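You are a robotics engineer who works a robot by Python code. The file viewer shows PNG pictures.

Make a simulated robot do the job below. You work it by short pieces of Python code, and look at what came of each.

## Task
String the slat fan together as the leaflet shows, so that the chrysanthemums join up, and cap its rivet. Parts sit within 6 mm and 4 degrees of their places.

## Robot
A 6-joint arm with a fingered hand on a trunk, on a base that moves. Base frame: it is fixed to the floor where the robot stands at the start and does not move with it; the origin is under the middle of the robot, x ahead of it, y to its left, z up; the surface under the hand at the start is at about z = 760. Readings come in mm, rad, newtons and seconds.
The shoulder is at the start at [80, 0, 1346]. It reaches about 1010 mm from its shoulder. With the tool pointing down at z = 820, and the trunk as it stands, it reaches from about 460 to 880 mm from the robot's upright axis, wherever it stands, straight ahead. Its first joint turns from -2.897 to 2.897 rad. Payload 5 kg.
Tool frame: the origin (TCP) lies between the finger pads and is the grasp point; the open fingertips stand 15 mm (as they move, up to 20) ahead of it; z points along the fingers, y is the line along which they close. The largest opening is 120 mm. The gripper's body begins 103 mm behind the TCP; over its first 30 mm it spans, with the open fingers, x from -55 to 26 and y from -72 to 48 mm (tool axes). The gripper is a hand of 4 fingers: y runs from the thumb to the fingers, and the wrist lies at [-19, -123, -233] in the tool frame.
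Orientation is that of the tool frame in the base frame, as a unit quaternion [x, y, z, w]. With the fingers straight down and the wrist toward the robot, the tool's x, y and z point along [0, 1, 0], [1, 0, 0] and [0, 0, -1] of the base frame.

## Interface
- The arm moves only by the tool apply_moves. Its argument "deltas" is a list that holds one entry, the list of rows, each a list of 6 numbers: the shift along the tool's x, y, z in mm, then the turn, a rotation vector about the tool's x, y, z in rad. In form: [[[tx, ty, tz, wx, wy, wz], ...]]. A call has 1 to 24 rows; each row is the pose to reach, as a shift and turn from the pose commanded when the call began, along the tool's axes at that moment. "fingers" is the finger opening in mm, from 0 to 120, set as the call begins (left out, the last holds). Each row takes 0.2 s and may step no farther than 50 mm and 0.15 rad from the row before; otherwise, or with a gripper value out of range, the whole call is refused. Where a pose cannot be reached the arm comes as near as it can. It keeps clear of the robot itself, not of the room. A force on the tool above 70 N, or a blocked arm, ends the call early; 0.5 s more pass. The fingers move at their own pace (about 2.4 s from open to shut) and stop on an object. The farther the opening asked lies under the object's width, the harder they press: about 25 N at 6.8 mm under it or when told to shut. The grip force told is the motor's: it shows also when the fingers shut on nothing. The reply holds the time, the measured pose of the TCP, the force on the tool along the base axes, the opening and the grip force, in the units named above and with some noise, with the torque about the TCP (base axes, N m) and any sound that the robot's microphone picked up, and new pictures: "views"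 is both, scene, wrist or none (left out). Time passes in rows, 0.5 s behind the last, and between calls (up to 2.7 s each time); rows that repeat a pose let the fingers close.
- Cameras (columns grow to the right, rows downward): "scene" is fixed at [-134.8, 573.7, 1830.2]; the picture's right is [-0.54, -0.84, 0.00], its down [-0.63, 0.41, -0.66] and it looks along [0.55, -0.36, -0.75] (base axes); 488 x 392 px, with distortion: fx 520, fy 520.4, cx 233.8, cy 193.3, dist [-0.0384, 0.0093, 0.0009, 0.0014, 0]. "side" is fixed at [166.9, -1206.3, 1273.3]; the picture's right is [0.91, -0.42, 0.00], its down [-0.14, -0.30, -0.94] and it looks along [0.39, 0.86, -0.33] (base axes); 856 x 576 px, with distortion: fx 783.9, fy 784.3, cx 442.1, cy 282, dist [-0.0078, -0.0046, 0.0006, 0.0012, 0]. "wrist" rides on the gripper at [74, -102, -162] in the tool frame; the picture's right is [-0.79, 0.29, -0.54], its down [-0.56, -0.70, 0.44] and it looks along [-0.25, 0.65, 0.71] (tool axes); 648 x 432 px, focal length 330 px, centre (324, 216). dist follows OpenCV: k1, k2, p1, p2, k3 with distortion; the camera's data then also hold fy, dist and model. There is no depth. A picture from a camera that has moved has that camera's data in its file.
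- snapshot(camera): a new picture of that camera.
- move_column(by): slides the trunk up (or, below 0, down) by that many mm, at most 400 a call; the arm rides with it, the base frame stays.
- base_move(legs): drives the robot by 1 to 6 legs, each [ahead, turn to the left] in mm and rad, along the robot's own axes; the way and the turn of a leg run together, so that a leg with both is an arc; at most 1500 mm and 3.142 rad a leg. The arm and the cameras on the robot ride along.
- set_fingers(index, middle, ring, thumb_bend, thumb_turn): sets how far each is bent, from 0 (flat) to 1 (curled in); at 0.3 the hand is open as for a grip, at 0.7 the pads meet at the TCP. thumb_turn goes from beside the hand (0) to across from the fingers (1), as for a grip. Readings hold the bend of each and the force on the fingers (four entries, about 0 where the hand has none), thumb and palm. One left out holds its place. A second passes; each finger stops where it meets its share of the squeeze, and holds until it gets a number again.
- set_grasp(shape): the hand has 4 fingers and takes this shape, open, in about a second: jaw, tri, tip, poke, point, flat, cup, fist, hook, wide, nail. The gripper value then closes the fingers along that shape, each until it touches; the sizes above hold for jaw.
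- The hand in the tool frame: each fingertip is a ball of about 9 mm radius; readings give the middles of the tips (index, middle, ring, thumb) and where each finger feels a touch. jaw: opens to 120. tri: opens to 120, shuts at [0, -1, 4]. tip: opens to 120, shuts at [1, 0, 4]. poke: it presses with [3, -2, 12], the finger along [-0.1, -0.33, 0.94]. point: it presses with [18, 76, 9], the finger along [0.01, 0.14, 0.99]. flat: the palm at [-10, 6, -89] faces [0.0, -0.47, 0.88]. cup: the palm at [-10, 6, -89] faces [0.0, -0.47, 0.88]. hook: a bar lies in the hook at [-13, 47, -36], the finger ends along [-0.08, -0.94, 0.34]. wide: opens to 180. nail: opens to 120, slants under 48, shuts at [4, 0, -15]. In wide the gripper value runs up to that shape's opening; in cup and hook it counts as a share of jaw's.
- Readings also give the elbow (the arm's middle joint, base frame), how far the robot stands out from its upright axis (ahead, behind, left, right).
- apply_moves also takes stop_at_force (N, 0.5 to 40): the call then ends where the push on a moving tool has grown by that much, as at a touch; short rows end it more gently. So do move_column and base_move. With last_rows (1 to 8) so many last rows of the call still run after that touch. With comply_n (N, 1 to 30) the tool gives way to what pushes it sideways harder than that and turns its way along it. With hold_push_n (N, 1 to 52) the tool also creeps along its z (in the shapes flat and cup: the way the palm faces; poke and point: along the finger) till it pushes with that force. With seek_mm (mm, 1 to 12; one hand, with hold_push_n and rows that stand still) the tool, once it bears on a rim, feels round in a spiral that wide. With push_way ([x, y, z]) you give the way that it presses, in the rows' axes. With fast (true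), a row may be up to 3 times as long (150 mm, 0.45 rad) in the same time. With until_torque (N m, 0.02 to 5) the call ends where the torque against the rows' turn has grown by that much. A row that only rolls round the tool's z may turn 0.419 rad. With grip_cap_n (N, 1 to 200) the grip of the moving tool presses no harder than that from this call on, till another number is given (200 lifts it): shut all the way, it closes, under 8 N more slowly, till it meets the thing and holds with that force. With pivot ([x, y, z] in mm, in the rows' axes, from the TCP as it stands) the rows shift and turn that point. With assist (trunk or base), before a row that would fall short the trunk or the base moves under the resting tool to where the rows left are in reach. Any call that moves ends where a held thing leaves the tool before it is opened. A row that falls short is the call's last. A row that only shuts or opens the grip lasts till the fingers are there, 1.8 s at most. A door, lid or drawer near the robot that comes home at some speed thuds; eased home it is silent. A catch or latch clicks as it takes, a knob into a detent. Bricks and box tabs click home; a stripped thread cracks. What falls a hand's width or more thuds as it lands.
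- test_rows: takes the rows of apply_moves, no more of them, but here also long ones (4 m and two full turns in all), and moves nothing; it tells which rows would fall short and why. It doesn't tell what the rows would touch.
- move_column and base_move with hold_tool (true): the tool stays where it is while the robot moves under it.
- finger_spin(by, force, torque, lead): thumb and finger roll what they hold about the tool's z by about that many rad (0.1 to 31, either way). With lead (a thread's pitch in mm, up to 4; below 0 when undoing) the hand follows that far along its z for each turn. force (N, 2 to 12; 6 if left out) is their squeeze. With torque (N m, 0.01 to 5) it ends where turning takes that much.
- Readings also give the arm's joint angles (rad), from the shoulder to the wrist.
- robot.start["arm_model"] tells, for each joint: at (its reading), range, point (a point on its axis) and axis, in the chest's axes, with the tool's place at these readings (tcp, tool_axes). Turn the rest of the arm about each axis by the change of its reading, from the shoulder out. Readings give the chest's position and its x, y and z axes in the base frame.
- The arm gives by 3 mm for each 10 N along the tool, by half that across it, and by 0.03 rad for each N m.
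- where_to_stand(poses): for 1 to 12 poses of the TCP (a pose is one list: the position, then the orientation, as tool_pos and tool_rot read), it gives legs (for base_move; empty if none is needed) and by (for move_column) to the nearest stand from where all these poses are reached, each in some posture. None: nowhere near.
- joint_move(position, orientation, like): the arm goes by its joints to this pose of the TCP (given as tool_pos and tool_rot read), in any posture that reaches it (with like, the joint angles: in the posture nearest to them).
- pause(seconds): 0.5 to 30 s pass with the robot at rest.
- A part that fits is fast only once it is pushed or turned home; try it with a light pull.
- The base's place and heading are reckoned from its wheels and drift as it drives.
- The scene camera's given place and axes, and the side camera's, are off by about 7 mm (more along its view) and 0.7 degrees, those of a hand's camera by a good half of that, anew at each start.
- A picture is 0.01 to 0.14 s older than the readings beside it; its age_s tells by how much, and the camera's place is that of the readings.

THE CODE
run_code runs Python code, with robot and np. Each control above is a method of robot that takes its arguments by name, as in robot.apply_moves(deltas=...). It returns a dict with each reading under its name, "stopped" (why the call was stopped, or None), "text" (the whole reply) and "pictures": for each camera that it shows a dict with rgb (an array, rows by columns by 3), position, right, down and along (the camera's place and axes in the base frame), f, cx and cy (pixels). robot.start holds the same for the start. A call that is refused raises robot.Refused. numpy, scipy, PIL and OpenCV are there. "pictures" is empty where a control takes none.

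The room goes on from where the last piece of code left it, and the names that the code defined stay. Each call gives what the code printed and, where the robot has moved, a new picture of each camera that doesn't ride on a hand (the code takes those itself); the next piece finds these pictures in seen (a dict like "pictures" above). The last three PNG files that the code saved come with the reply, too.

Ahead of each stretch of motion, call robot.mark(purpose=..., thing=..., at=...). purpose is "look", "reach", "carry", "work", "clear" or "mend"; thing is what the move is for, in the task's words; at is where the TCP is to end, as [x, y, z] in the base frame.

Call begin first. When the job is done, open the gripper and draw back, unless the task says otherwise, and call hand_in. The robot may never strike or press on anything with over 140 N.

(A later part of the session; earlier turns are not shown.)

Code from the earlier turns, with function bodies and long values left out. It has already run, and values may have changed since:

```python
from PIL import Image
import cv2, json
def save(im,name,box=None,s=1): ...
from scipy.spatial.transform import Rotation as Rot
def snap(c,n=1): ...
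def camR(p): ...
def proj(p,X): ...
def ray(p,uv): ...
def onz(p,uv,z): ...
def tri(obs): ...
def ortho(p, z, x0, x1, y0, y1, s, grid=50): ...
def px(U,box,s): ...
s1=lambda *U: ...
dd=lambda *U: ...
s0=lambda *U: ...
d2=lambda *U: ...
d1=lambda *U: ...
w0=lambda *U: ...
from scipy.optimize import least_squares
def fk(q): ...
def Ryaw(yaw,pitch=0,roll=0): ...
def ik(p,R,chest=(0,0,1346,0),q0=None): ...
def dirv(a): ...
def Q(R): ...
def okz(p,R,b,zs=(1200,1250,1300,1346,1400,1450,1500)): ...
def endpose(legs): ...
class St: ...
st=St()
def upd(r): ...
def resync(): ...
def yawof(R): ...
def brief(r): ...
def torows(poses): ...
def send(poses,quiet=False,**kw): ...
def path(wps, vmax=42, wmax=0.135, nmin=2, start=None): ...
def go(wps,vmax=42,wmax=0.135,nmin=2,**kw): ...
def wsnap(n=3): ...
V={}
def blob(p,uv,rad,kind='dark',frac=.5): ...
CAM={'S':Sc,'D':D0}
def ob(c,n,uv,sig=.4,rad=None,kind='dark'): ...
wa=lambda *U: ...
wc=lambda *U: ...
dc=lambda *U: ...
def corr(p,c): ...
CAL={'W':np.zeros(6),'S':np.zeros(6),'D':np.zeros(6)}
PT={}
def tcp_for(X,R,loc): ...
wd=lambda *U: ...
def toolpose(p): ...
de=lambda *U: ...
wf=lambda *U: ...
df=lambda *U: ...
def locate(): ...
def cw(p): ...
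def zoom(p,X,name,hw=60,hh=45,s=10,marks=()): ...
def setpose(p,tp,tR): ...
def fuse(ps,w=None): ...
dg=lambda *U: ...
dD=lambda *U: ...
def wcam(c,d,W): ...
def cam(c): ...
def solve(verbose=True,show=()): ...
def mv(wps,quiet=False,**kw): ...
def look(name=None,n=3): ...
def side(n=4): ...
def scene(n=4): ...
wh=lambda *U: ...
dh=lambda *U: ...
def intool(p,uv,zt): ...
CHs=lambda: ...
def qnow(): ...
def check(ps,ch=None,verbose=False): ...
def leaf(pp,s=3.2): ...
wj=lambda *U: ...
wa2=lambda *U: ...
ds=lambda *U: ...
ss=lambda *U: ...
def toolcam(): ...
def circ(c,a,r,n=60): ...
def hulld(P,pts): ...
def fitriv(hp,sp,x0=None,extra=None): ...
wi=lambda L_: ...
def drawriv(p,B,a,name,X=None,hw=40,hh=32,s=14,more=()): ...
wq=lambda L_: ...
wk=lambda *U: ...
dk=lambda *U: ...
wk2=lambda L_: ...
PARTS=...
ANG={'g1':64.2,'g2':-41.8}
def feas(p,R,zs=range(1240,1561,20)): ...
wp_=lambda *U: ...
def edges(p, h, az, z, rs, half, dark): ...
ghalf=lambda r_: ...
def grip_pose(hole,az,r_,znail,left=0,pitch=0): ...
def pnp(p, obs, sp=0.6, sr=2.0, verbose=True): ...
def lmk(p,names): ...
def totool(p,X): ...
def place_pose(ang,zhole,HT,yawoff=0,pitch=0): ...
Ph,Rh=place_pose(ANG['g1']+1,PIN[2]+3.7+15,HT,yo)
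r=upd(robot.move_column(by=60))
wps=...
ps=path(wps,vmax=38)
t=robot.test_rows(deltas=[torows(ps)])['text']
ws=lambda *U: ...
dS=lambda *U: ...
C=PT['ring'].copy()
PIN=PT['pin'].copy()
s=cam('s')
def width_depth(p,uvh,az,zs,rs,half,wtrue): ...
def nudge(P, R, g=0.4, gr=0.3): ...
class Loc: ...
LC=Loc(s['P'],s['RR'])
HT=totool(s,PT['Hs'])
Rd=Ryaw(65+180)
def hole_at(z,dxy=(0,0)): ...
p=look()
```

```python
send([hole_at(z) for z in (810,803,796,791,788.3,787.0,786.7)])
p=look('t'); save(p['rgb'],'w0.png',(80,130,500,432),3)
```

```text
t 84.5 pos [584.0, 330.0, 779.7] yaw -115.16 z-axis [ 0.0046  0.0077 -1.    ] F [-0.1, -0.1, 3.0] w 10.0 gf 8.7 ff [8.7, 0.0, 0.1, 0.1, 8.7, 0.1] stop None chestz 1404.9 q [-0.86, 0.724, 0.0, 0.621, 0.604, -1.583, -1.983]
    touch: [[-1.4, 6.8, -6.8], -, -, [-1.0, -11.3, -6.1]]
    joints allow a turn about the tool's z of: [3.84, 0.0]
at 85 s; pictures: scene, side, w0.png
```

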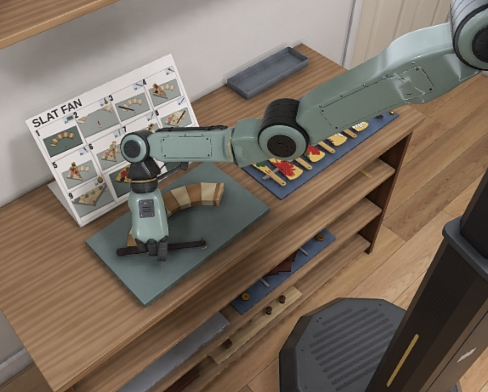

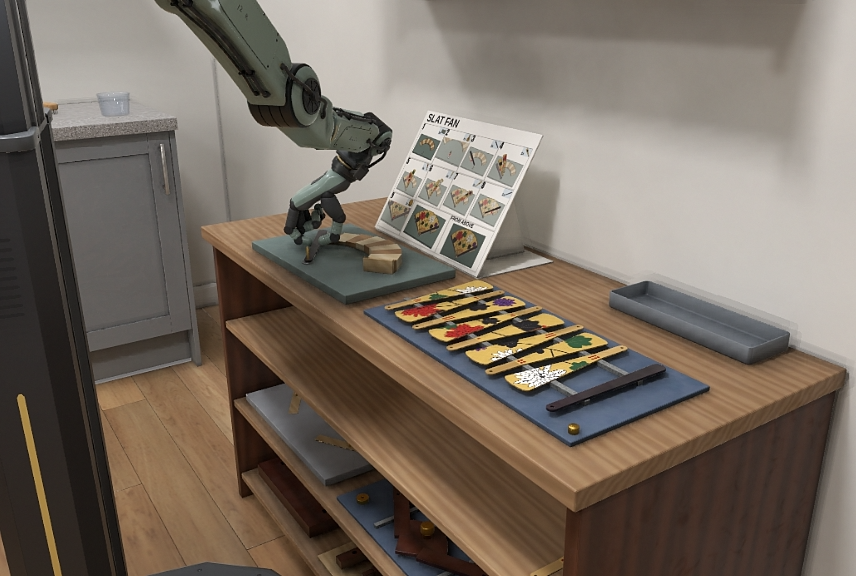

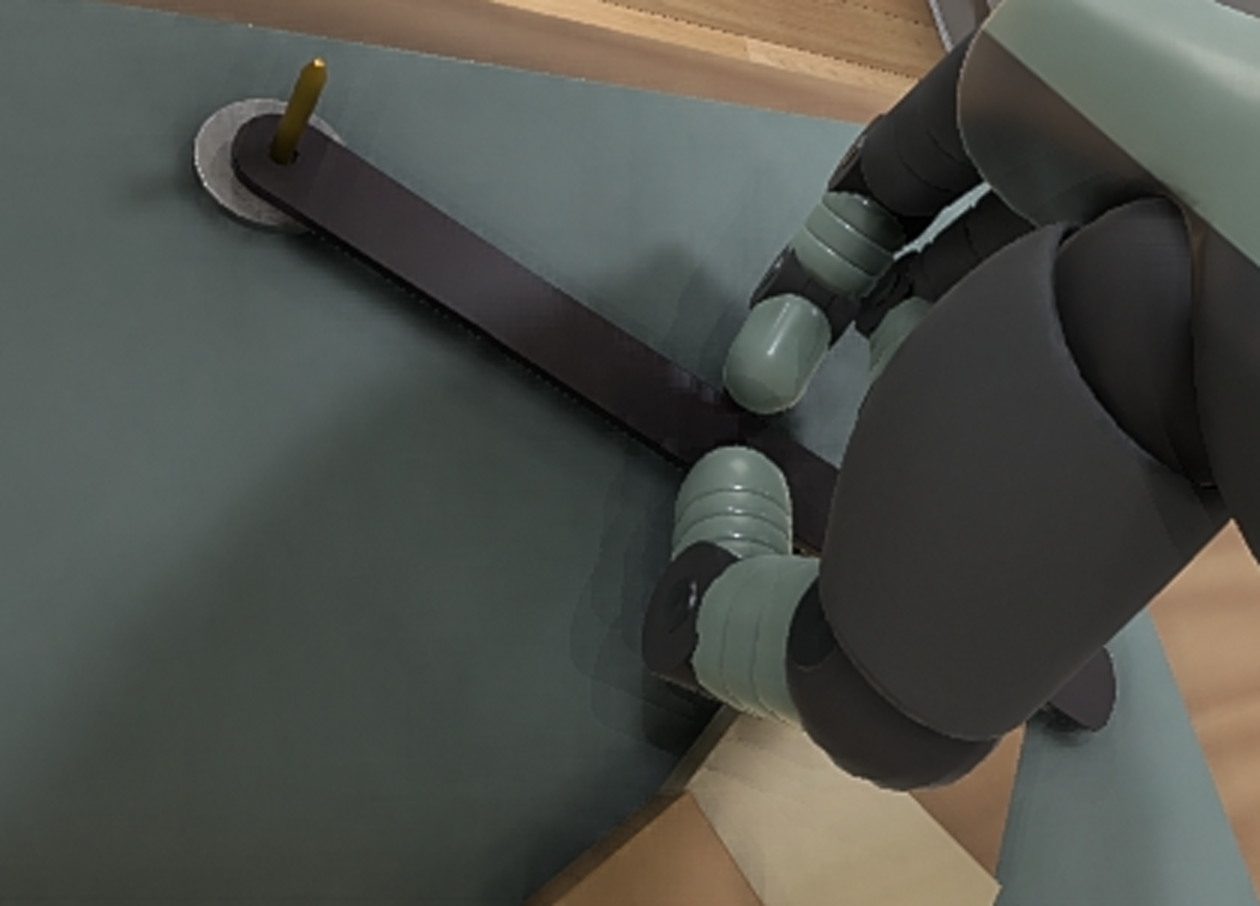

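```python
wt=lambda *U:px(U,(80,130),3)
pt=pnp(p,[(PIN,wt(319,62),.4),(PT['si3'],wt(690,792),.6),(PT['so2'],wt(1000,887),50),(C,wt(272,162),.8)],sp=1.2,sr=4)
def orthoj(p,z,name,x0=515,x1=760,y0=60,y1=450,s=3.4):
    im=ortho(p,z,x0,x1,y0,y1,s,0); f=lambda X:(int(round((y1-X[1])*s)),int(round((x1-X[0])*s)))
    for k in range(10): cv2.line(im,f(PT['si%d'%k]),f(PT['so%d'%k]),(0,255,255),1)
    for k,a_ in ANG.items(): cv2.line(im,f(C+195*dirv(a_)),f(C+222*dirv(a_)),(255,0,255),1)
    Image.fromarray(im).save(name)
orthoj(pt,787.3,'o.png',515,700,210,450,5)
Sg=scene(8); orthoj(Sg,787.3,'o2.png',515,700,210,450,5)
```

```text
pnp [ 0.22 -0.03 -0.57  0.11  1.59 -4.97] res [[-0.1, -0.1], [-0.4, 0.2], [0.8, -0.7], [1.5, 0.1]]
at 85 s; pictures: o.png, o2.png
```

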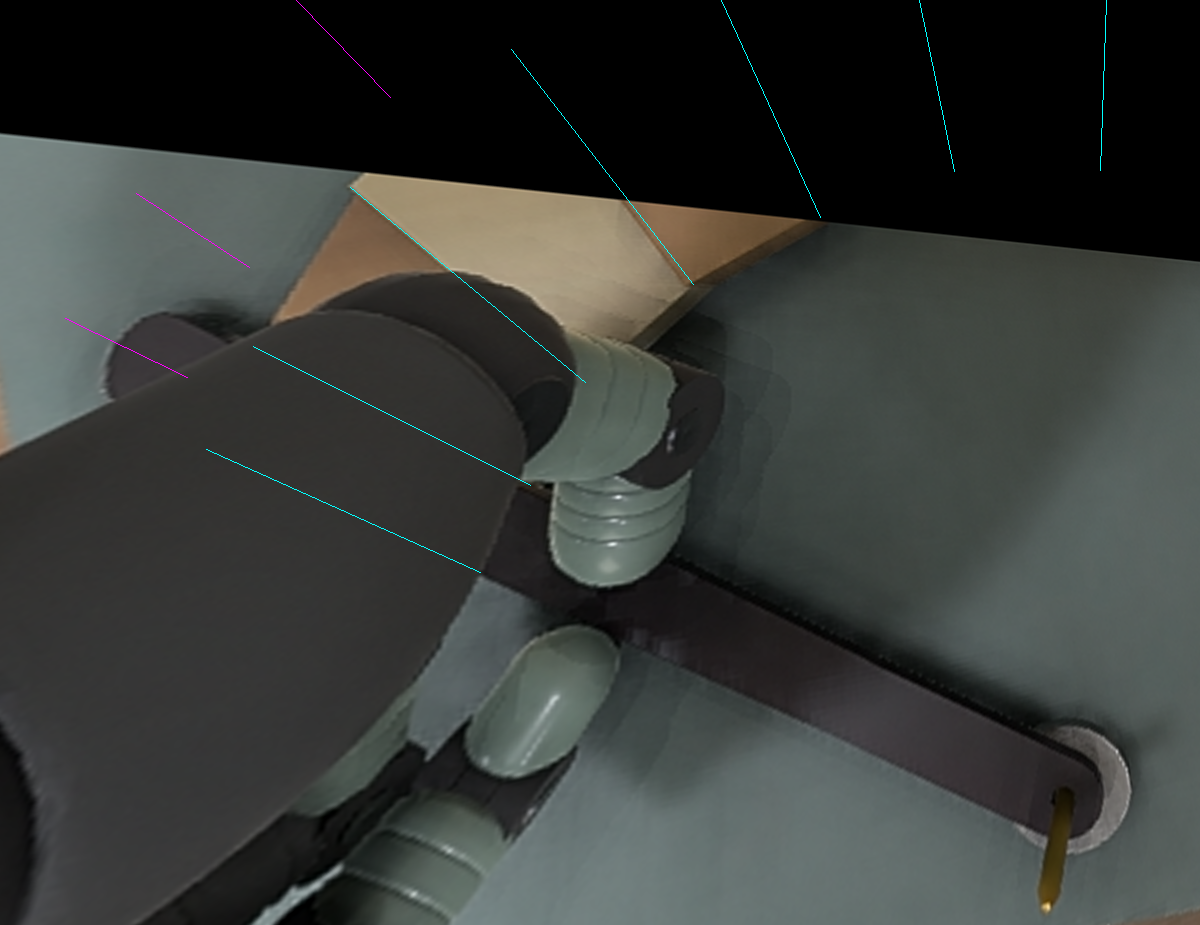

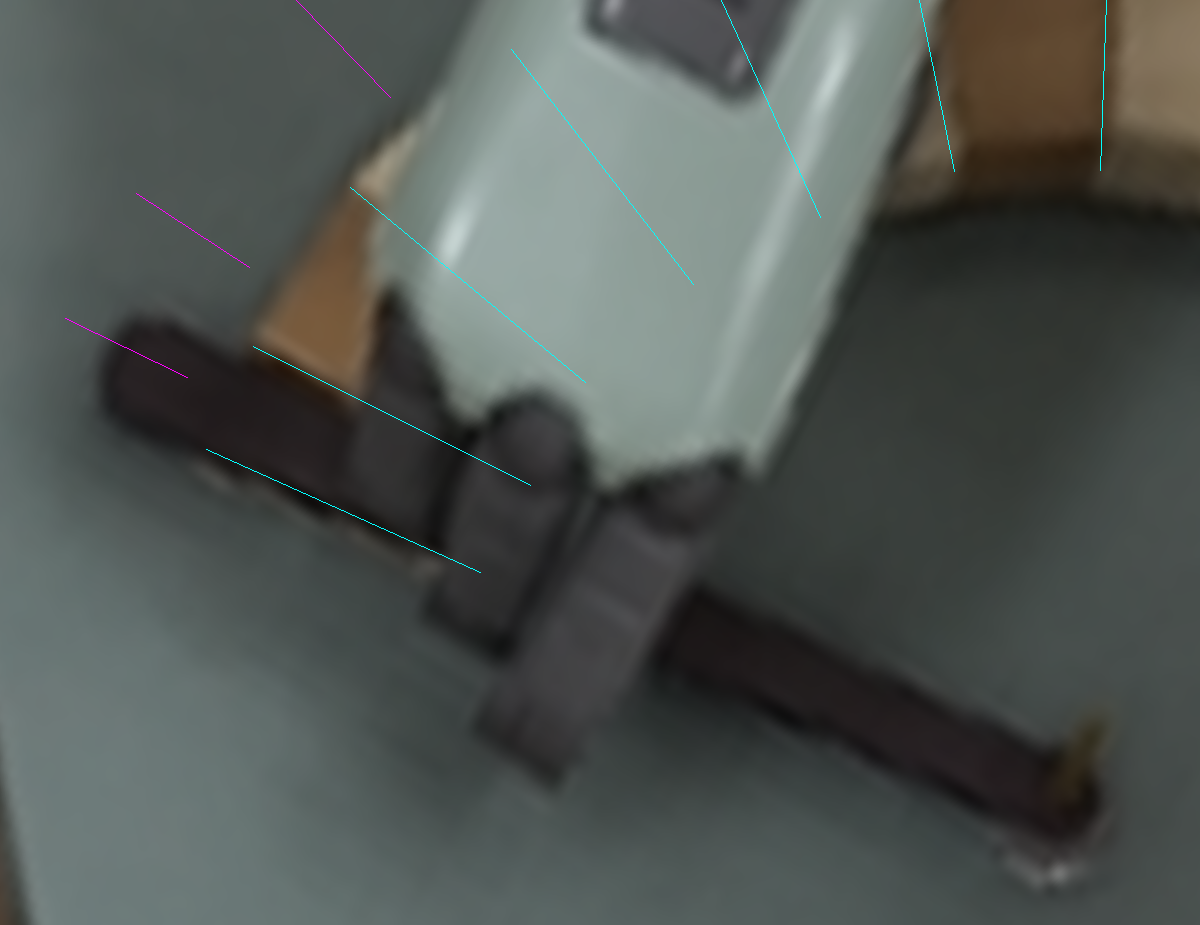

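```python
NX,NY,NZ=-1.0,0.3,-5.7      # outer nail corners, middle of the nail gap, nail underside (tool frame)
RC=118; shalf=lambda r_:8+max(0,r_-48)*0.1153
ZS=778.3
def slat_pose(hole,az,depth=2.2,rc=RC,ztop=None):
    R=Ryaw(az+180); X=np.array(hole,float)+rc*dirv(az); X[2]=(ZS if ztop is None else ztop)-depth
    return X-R@np.array([NX,NY,NZ]),R
def tryrun(wps,fingers=None,**kw):
    ps=path(wps,**kw); check(ps); ok=True
    if len(ps)<=24:
        t=robot.test_rows(deltas=[torows(ps)])['text']; ok='fall short' not in t; print(t.split('\n')[0])
    else: print('rows',len(ps))
    return ok
WOPEN=27.5
robot.mark(purpose='clear',thing='first guard',at=(st.cp+[0,0,25]).tolist())
send([(st.cp+[0,0,0.8],st.cR)],fingers=WOPEN)
Pg,Rg=slat_pose(PT['h1'],9)
wps=[(st.cp+[2,-2,26],Ryaw(243)),(np.array([625,200,835.]),Ryaw(220,-2)),(np.array([680,-50,835.]),Ryaw(192,-8)),(Pg+[-3,15,32],Ryaw(188,-3)),(Pg+[0,0,9],Rg)]
if tryrun(wps):
    robot.mark(purpose='reach',thing='slat 1',at=Pg.tolist())
    mv(wps)
    print(st.r['fingertips'])
    p=look('u'); save(p['rgb'],'w0.png',None,2)
    Sg=scene(8); orthoj(Sg,787.3,'o2.png',515,700,210,450,4)
```

```text
t 86.0 pos [584.1, 330.2, 779.6] yaw -115.16 z-axis [ 0.0046  0.0077 -1.    ] F [0.2, -0.7, -0.4] w 28.6 gf 0.1 ff [0.0, 0.0, 0.0, 0.0, 0.0, 0.1] stop None chestz 1404.9 q [-0.86, 0.724, 0.0, 0.621, 0.606, -1.583, -1.983]
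    joints allow a turn about the tool's z of: [3.84, -0.175]
max err 0.0 qmin [-0.86  0.14  0.73  0.58 -1.92 -2.01] qmax [ 0.29  0.69  1.73  0.69 -1.65 -1.6 ]
every row is in reach
t 90.0 pos [739.7, -226.2, 776.7] yaw -171.40 z-axis [ 0.0015  0.0061 -1.    ] F [-0.1, 0.4, -0.1] w 28.6 gf 0.1 ff [0.0, 0.0, 0.1, 0.0, 0.0, 0.0] stop None chestz 1404.9 q [0.298, 0.449, 0.0, 1.103, 0.583, -1.861, -2.011]
    joints allow a turn about the tool's z of: [4.014, -0.873]
   cmd [ 740.9 -223.9  779.4] read-cmd [-1.2 -2.3 -2.7]
[[4.1, 22.4, -15.2], [-11.0, -3.8, -55.9], [-32.2, -7.7, -65.2], [2.0, -23.8, -17.3]]
at 90 s; pictures: scene, side, w0.png, o2.png
```

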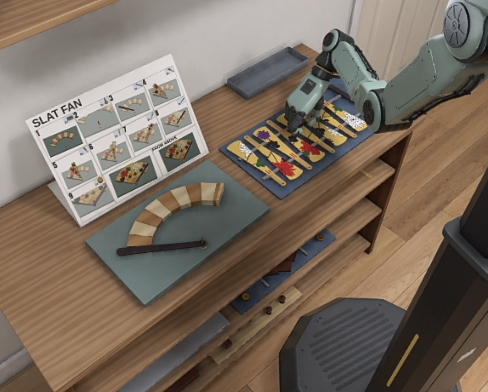

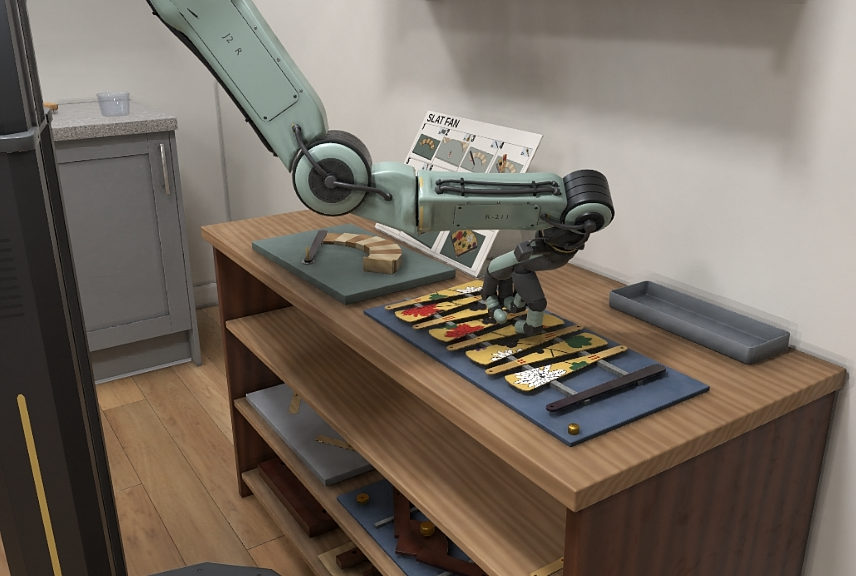

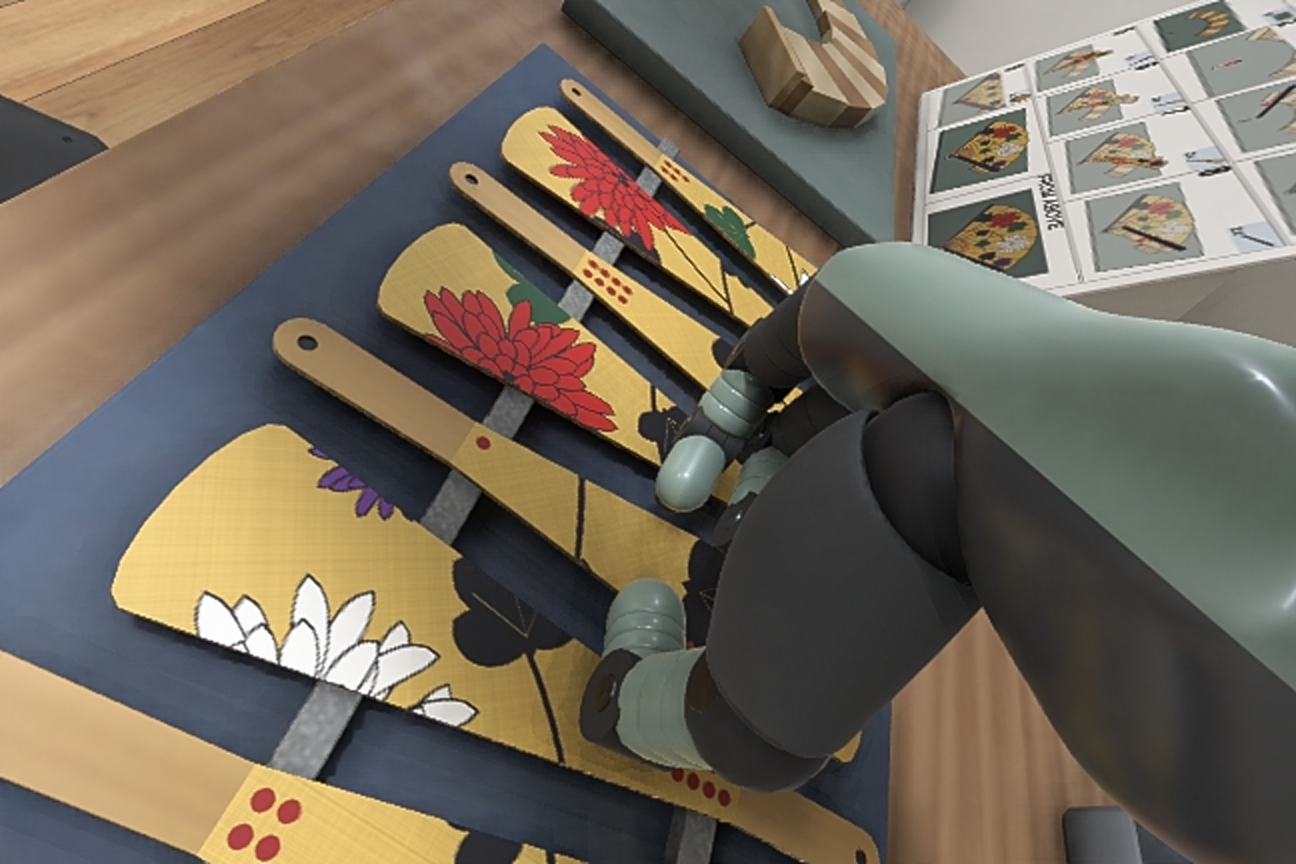

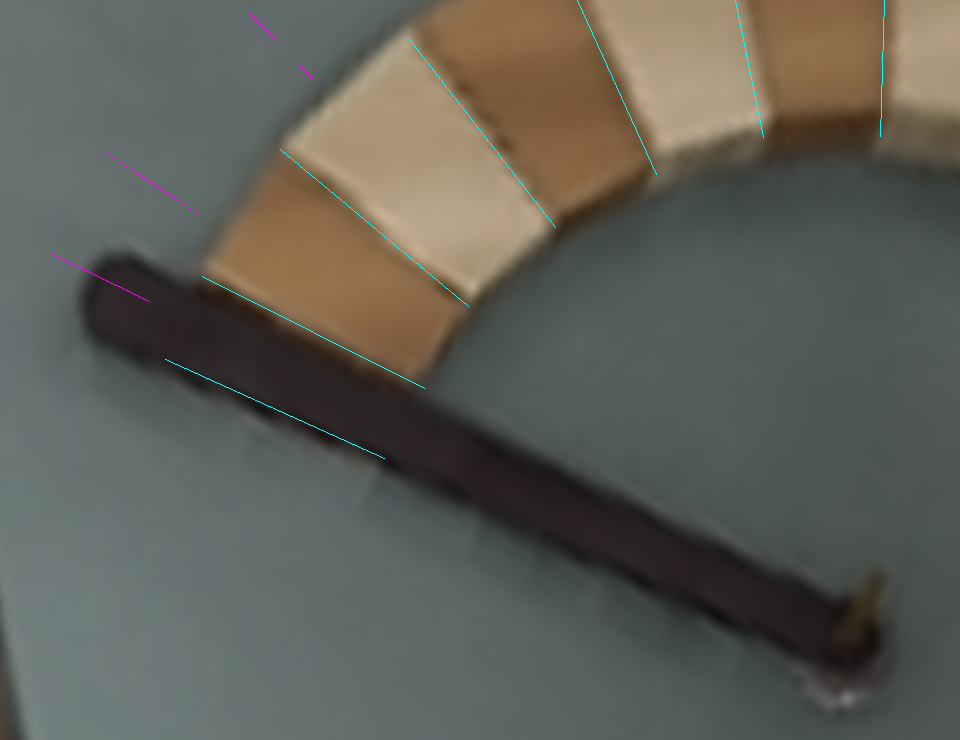

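```python
def dots(k): return [np.array([52.5+5.5*(i//2),3.22 if i%2==0 else -3.22,0]) for i in range(k)]
def Rz(a): return Rot.from_euler('z',a,degrees=True).as_matrix()
def patch(p,O,R,xr,yr,s=8):
    X,Y=np.meshgrid(np.arange(xr[0],xr[1]+1e-6,1/s),np.arange(yr[0],yr[1]+1e-6,1/s))
    uv=proj(p,O+X[...,None]*R[:,0]+Y[...,None]*R[:,1]).astype(np.float32)
    ok=uv[...,0].min()>0 and uv[...,1].min()>0 and uv[...,0].max()<p['rgb'].shape[1]-1 and uv[...,1].max()<p['rgb'].shape[0]-1
    return cv2.remap(p['rgb'].astype(np.float32),uv[...,0],uv[...,1],cv2.INTER_CUBIC),X,Y,ok
def findspot(p,O,R,rad,search,kind,ring=1.0):
    h=rad+ring; s=8; n=int(round(h*s)); m=int(round(search*s)); e=(n+m)/s
    im,X,Y,ok=patch(p,O,R,(-e,e),(-e,e),s)
    if not ok: return None
    v=im[...,1] if kind=='red' else im[...,0]
    g=np.arange(-n,n+1)/s; rr=np.hypot(*np.meshgrid(g,g)); T=np.clip((rr-rad)/.7+.5,0,1).astype(np.float32); M=(rr<=h).astype(np.float32)
    c=cv2.matchTemplate(v,T,cv2.TM_CCOEFF_NORMED,mask=M); c=np.nan_to_num(c,nan=-1,posinf=-1,neginf=-1)
    i,j=np.unravel_index(np.argmax(c),c.shape)
    if i in(0,c.shape[0]-1) or j in (0,c.shape[1]-1): return None
    di=.5*(c[i-1,j]-c[i+1,j])/(c[i-1,j]-2*c[i,j]+c[i+1,j]); dj=.5*(c[i,j-1]-c[i,j+1])/(c[i,j-1]-2*c[i,j]+c[i,j+1])
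    ctr=im[i+n-4:i+n+5,j+n-4:j+n+5].mean((0,1))
    if kind=='red' and not ctr[0]>1.5*ctr[1]: return None
    if c[i,j]<.8: return None
    return proj(p,O+(j+dj-m)/s*R[:,0]+(i+di-m)/s*R[:,1]),c[i,j]
SL={k:[PT['h%d'%k][0],PT['h%d'%k][1],9.05 if PARTS[k][1]==9 else 189.05] for k in range(1,9)}   # slats on the rails: x, y, azimuth
ONRAIL=set(range(1,9))
def sframe(v): return np.array([v[0],v[1],ZS]),Rz(v[2])
def mkcam(p,d): return corr(setpose(p,p['P']+d[:3],cv2.Rodrigues(np.array(d[3:6],float)/1000)[0]@p['RR']),CAL['W'])
def sedges(p,O,R,rs):
    out=[]
    for r_ in rs:
        for sg in (1,-1):
            a=np.degrees(np.arctan(.1153*sg)) if r_>48 else 0
            Oe=O+R@np.array([r_,sg*shalf(r_),0]); Re=R@Rz(a)
            im,X,Y,ok=patch(p,Oe,Re,(-2,2),(-3,3),8)
            if not ok: continue
            f=(im[...,0]-im[...,2]).mean(1); g=-sg*np.gradient(cv2.GaussianBlur(f[:,None],(0,0),2)[:,0]); i=np.argmax(g)
            if 0<i<len(g)-1 and g[i]>4: out.append((r_,sg,proj(p,Oe+Y[i,0]*Re[:,1])))
    return out
def railfit(p,k,sp=1.0,sr=2.5,verbose=True,rs=(12,24,36,66,76,86,96)):
    c=mkcam(p,np.zeros(6)); ks=sorted(ONRAIL); S_={j:np.array(SL[j],float) for j in ks}
    for it in range(3):
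        obs=[]
        for j in ks:
            O,R=sframe(S_[j])
            if np.linalg.norm(O-c['position'])<330:
                f=findspot(c,O,R,2.3,4.5 if it==0 else 1.5,'dark',2)
                if f: obs.append((j,np.zeros(3),f[0],.25))
            if it>0:
                for d in dots(j):
                    if np.linalg.norm(O+R@d-c['position'])<290:
                        f=findspot(c,O+R@d,R,2.0,1.8,'red',1.0)
                        if f: obs.append((j,d,f[0],.2))
        E=sedges(c,*sframe(S_[k]),rs) if it>0 else []
        js=sorted({o[0] for o in obs}|{k})
        def f(x):
            cc=mkcam(p,x[:6]); res=[x[:3]/sp,x[3:6]/sr]; F={}
            for i,j in enumerate(js): v=x[6+3*i:9+3*i]; res.append((v-SL[j])/[.4,.4,.15]); F[j]=sframe(v)
            for j,d,uv,s in obs: res.append((proj(cc,F[j][0]+F[j][1]@d)-uv)/s)
            for r_,sg,uv in E:
                q=F[k][1].T@(onz(cc,uv,ZS)-F[k][0]); res.append([(q[1]-sg*shalf(q[0]))/.3])
            return np.concatenate(res)
        s=least_squares(f,np.r_[np.zeros(6),np.concatenate([SL[j] for j in js])],loss='soft_l1',f_scale=2)
        c=mkcam(p,s.x[:6])
        for i,j in enumerate(js): S_[j]=s.x[6+3*i:9+3*i]
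    sd=np.sqrt(np.diag(np.linalg.inv(s.jac.T@s.jac)))
    if verbose: print('railfit d',s.x[:6].round(2),'sd',sd[:3].round(2),'cost %.1f'%s.cost,'obs',{j:sum(o[0]==j for o in obs) for j in js},'edges',len(E),'slat',S_[k].round(2),(S_[k]-SL[k]).round(2),'P-cmd',(c['P']-st.cp).round(1),np.degrees(Rot.from_matrix(c['RR']@st.cR.T).as_rotvec()).round(2))
    return c,S_
def look(name=None,n=3,w=.5):
    p=wsnap(n); f_=fuse([toolpose(p),(p['tp'],p['tR']),(st.cp,st.cR)],[1,1,w]); q=setpose(p,*f_); q['raw']=toolpose(p)
    if name: V[name]=p; CAM[name]=q
    return corr(q,CAL['W'])
p=look('u'); c,S_=railfit(p,1)
def showslat(c,O,R,k,name,xr=(-15,125),yr=(-40,40),s=8):
    im,X,Y,ok=patch(c,O,R,xr,yr,s); im=np.clip(im,0,255).astype(np.uint8).copy(); f=lambda x,y:(int(round((x-xr[0])*s)),int(round((y-yr[0])*s)))
    for d in dots(k)+[np.zeros(3)]: cv2.drawMarker(im,f(d[0],d[1]),(0,255,255),cv2.MARKER_CROSS,7,1)
    for r_ in range(0,min(205,xr[1]),6):
        for sg in (1,-1): cv2.circle(im,f(r_,sg*shalf(r_)),1,(0,255,255),-1)
    Image.fromarray(im[::-1]).save(name)
showslat(c,*sframe(S_[1]),1,'o.png')
```

```text
railfit d [-0.7  -0.08 -1.3  -0.73 -0.67 -1.89] sd [0.23 0.29 0.35] cost 12.5 obs {1: 2, 4: 2, 7: 3, 8: 9} edges 10 slat [ 625.56 -242.01    9.07] [ 0.22 -0.13  0.02] P-cmd [-1.8 -1.4 -3.1] [ 0.29 -0.1  -0.41]
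at 90 s; pictures: o.png
```

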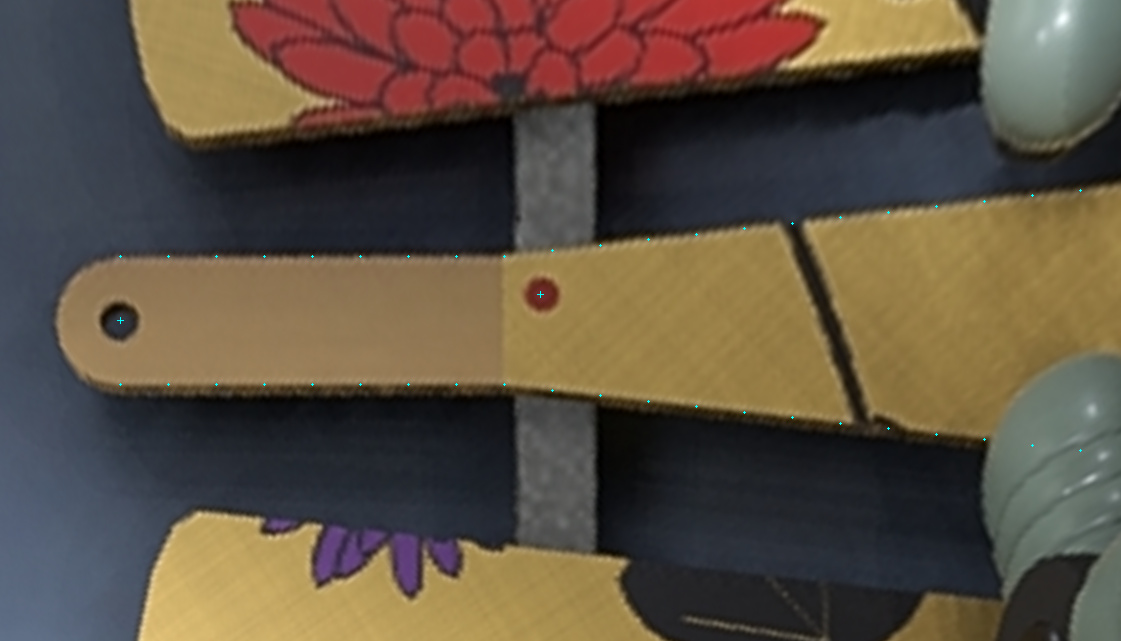

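```python
def descend_pick(k,c,S_,depth=2.2,rc=RC):
    global LC
    nudge(c['P'],c['RR'],.7,.5); LC=Loc(c['P'],c['RR'])
    O,R=sframe(S_[k]); Pg,Rg=slat_pose(O,S_[k][2],depth,rc); dz=c['P'][2]-Pg[2]
    robot.mark(purpose='reach',thing='slat %d'%k,at=Pg.tolist())
    zs=[max(dz-1.5,3.5),3.2,1.2,0.2,0] if dz<8 else [dz-2,(dz+3)/2,3.4,1.2,0.2,0]
    return send([LC(Pg+[0,0,z],Rg) for z in zs])
descend_pick(1,c,S_); print(st.r['fingertips'])
p=look(); c2,S2=railfit(p,1); print(totool(c2,sframe(S2[1])[0]+RC*dirv(S2[1][2])).round(2))
```

```text
t 91.2 pos [743.0, -224.3, 771.3] yaw -170.94 z-axis [-4.e-03 -3.e-04 -1.e+00] F [1.0, 0.0, -0.2] w 28.6 gf 0.1 ff [0.0, 0.0, 0.1, 0.0, 0.0, 0.1] stop None chestz 1404.9 q [0.288, 0.461, 0.0, 1.066, 0.571, -1.84, -2.021]
    joints allow a turn about the tool's z of: [4.189, -1.047]
[[4.1, 22.4, -15.2], [-11.0, -3.8, -55.9], [-32.2, -7.7, -65.2], [2.0, -23.8, -17.3]]
railfit d [-0.66  0.77 -0.68 -1.62 -1.74 -0.54] sd [0.24 0.28 0.34] cost 12.0 obs {1: 2, 4: 2, 7: 3, 8: 9} edges 10 slat [ 625.63 -242.07    9.06] [ 0.29 -0.18  0.01] P-cmd [ 0.4  0.4 -0.7] [-0.01  0.02 -0.23]
[-0.02 -0.42 -7.7 ]
at 91 s; pictures: scene, side
```

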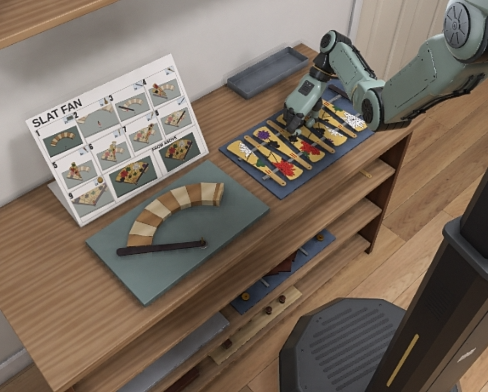

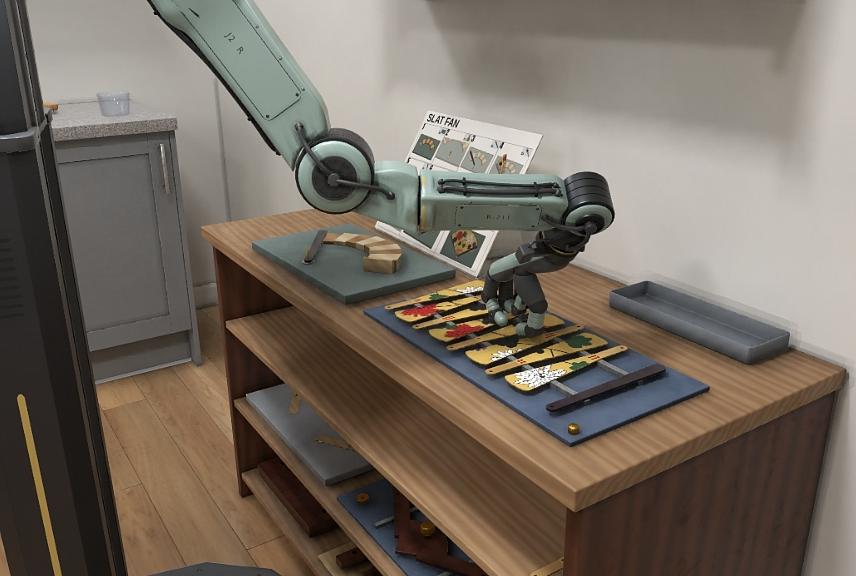

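```python
send([(st.cp,st.cR)],fingers=0,grip_cap_n=8); print(st.r['fingertips'])
p=look(); c2=mkcam(p,np.zeros(6)); showslat(c2,*sframe(S2[1]),1,'o.png')
```

```text
t 93.1 pos [743.0, -224.3, 771.5] yaw -171.05 z-axis [-4.e-03 -3.e-04 -1.e+00] F [0.1, 0.6, -0.2] w 0.0 gf 7.9 ff [0.0, 0.0, 0.1, 0.0, 0.1, 0.1] stop None chestz 1404.8 q [0.288, 0.461, 0.0, 1.066, 0.571, -1.84, -2.021]
    mean force: [0.05, -0.09, 0.3]
    joints allow a turn about the tool's z of: [4.189, -1.047]
[[5.7, 6.5, -14.6], [-11.0, -3.8, -55.9], [-32.2, -7.7, -65.2], [2.6, -10.2, -17.2]]
at 93 s; pictures: scene, side, o.png
```

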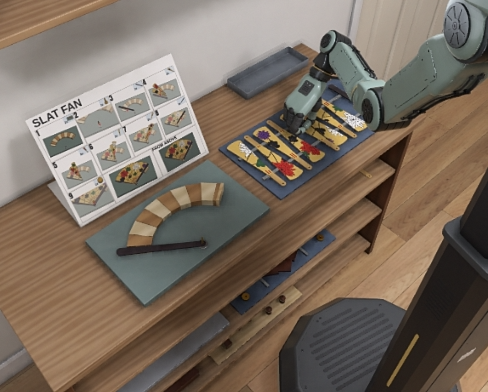

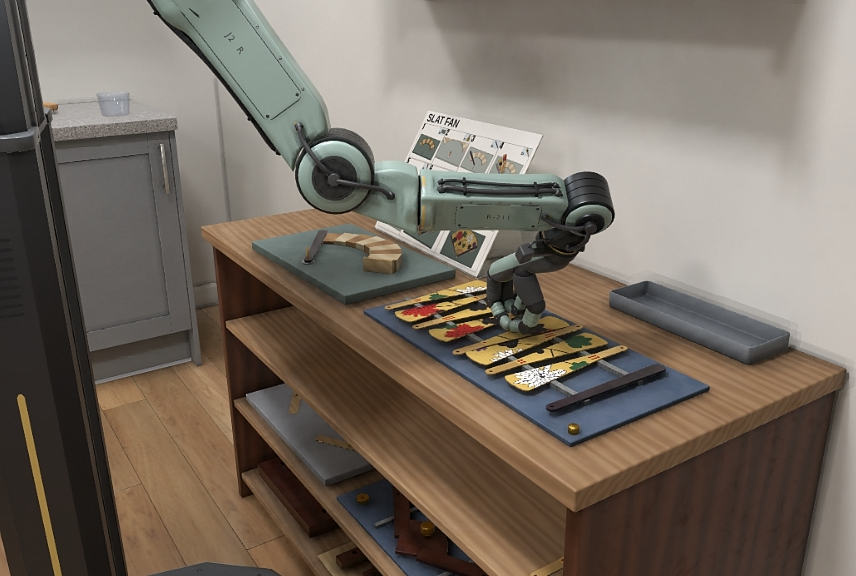

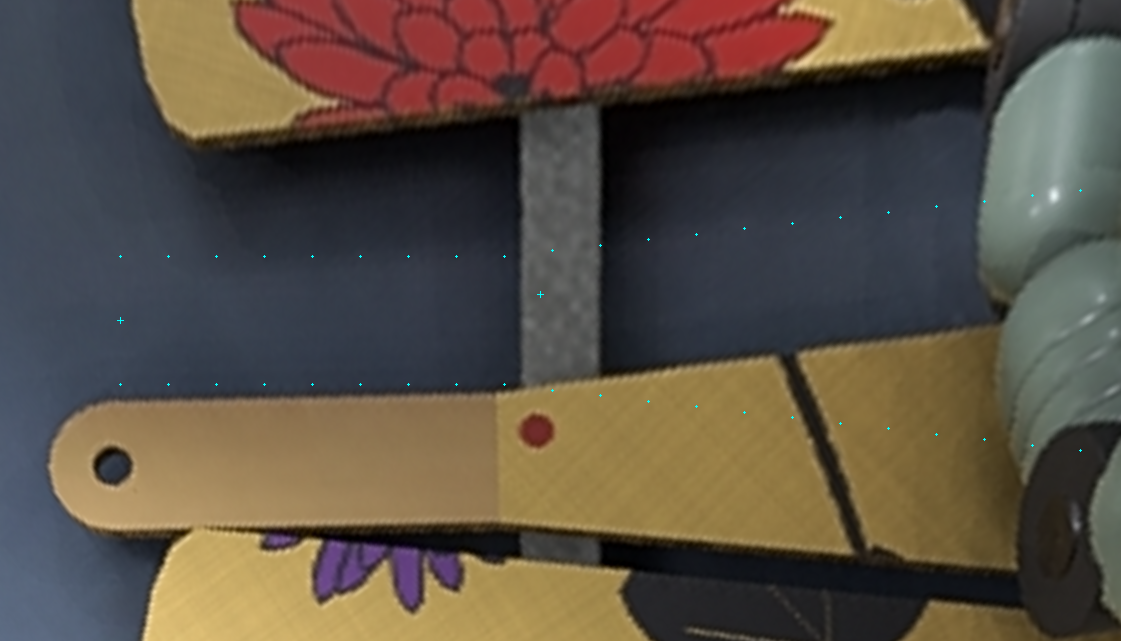

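```python
O1=np.array([625.6,-242.07,ZS])-dirv(99.06)*18.1-dirv(9.06)*1.5; az1=9.06+np.degrees((18.1-16.0)/108)
Xc=O1+104*dirv(az1); print(Xc)
Rw=Ryaw(189,0,-4)
tg=np.r_[Xc[:2],ZS+9+10]-Rw@np.array([0,-57,3]); print(tg)
wps=[(st.cp+[0,3,22],Ryaw(189,0,-1)),(tg+[0,0,0],Rw)]
if tryrun(wps,vmax=14):
    robot.mark(purpose='mend',thing='slat 1',at=tg.tolist())
    mv(wps,vmax=14,fingers=95); print(st.r['fingertips'],st.r['gripper_width'])
    p=look(); save(p['rgb'],'w0.png',None,2); Dd=side(); zoom(Dd,Xc,'d.png',70,50,8)
```

```text
[ 729.33356006 -241.80987267  778.3       ]
[ 720.47125329 -185.8554699   804.26881115]
max err 0.0 qmin [ 0.26  0.38  1.09  0.58 -1.95 -2.01] qmax [ 0.29  0.46  1.27  0.67 -1.85 -1.9 ]
every row is in reach
t 95.0 pos [721.9, -187.1, 803.7] yaw -171.04 z-axis [-0.0111  0.0653 -0.9978] F [0.1, -0.4, 0.2] w 97.0 gf 0.1 ff [0.0, 0.0, 0.1, 0.0, 0.1, 0.1] stop None chestz 1404.7 q [0.262, 0.377, 0.0, 1.271, 0.667, -1.946, -1.904]
    joints allow a turn about the tool's z of: [3.665, -0.175]
   cmd [ 720.5 -185.9  804.3] read-cmd [ 1.4 -1.2 -0.6]
[[-1.0, 57.7, 5.2], [-11.4, -4.1, -55.3], [-32.2, -7.7, -65.2], [-0.1, -57.7, 4.0]] 97.0
d.png box (441, 285) s 8
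at 95 s; pictures: scene, side, w0.png, d.png
```

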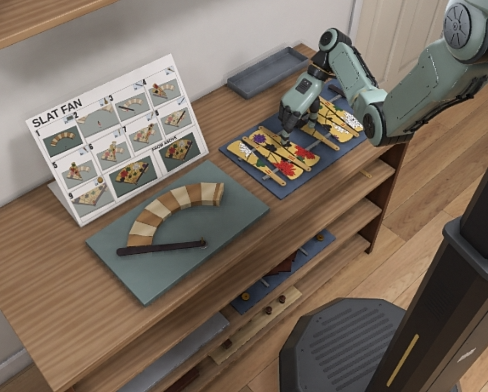

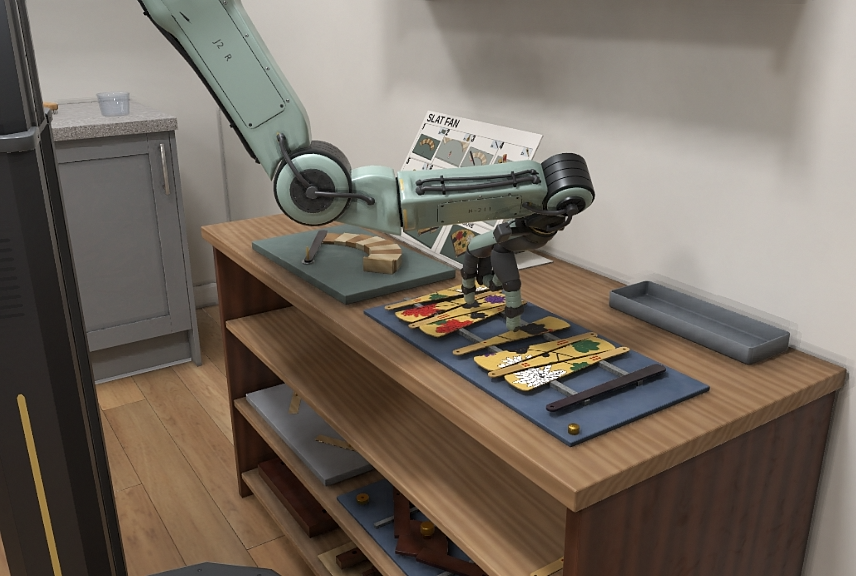

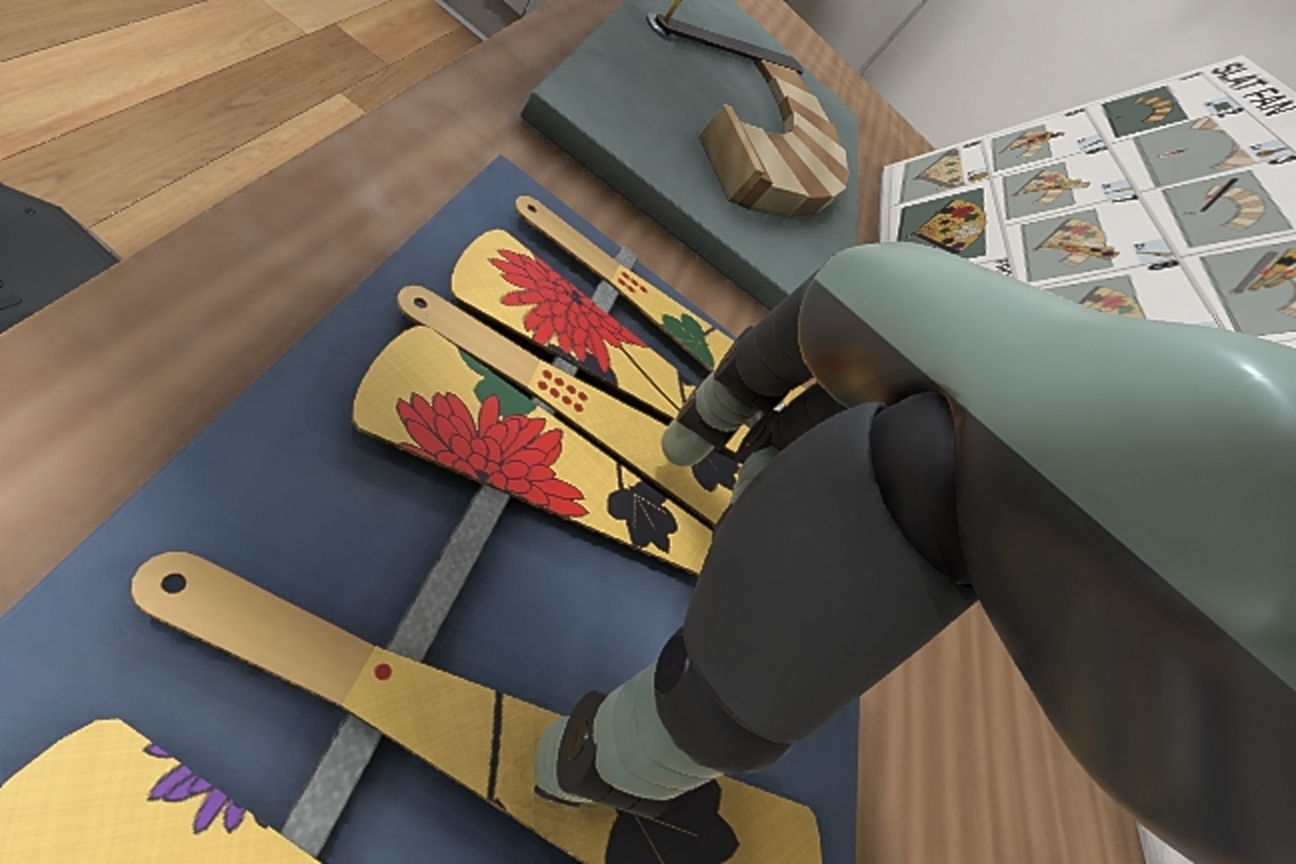

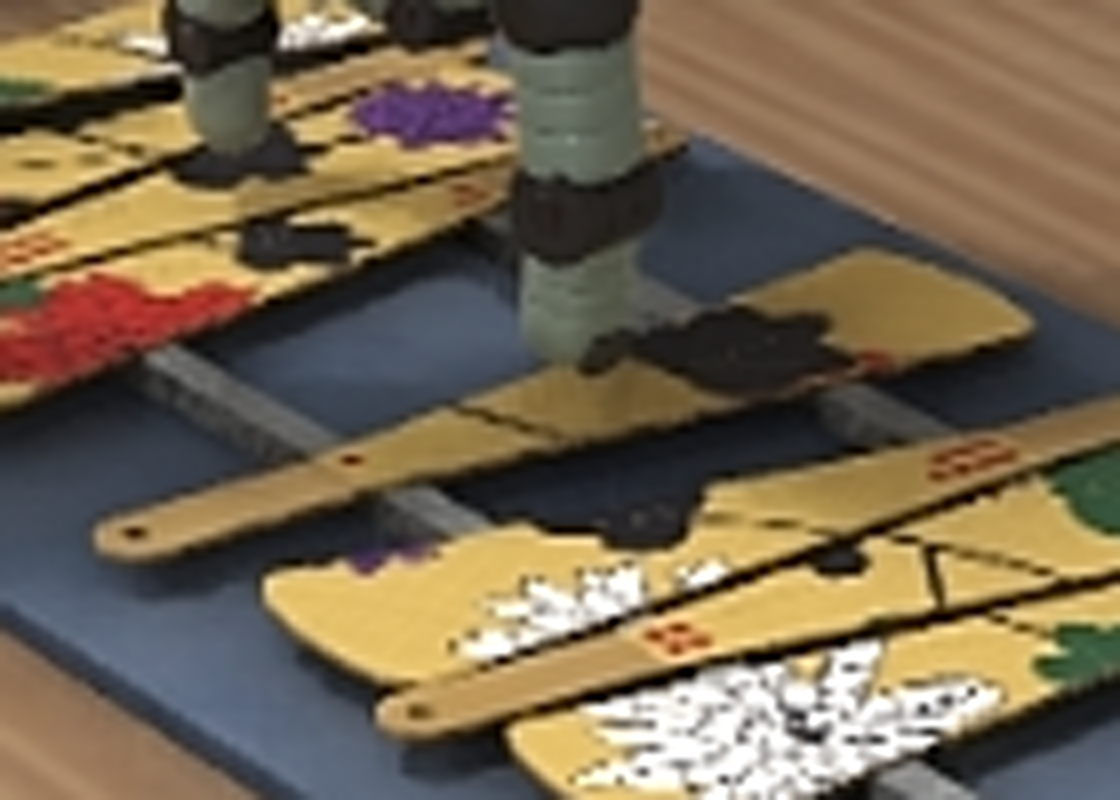

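```python
Sg=scene(8); Dd=side(8)
save(ortho(Dd,ZS,570,900,-500,30,2.6,50),'o1.png'); save(ortho(Sg,ZS,570,900,-500,30,2.6,50),'o2.png'); save(ortho(p,ZS,570,850,-330,30,3.6,50),'o3.png')
```

```text
at 95 s; pictures: o1.png, o2.png, o3.png
```

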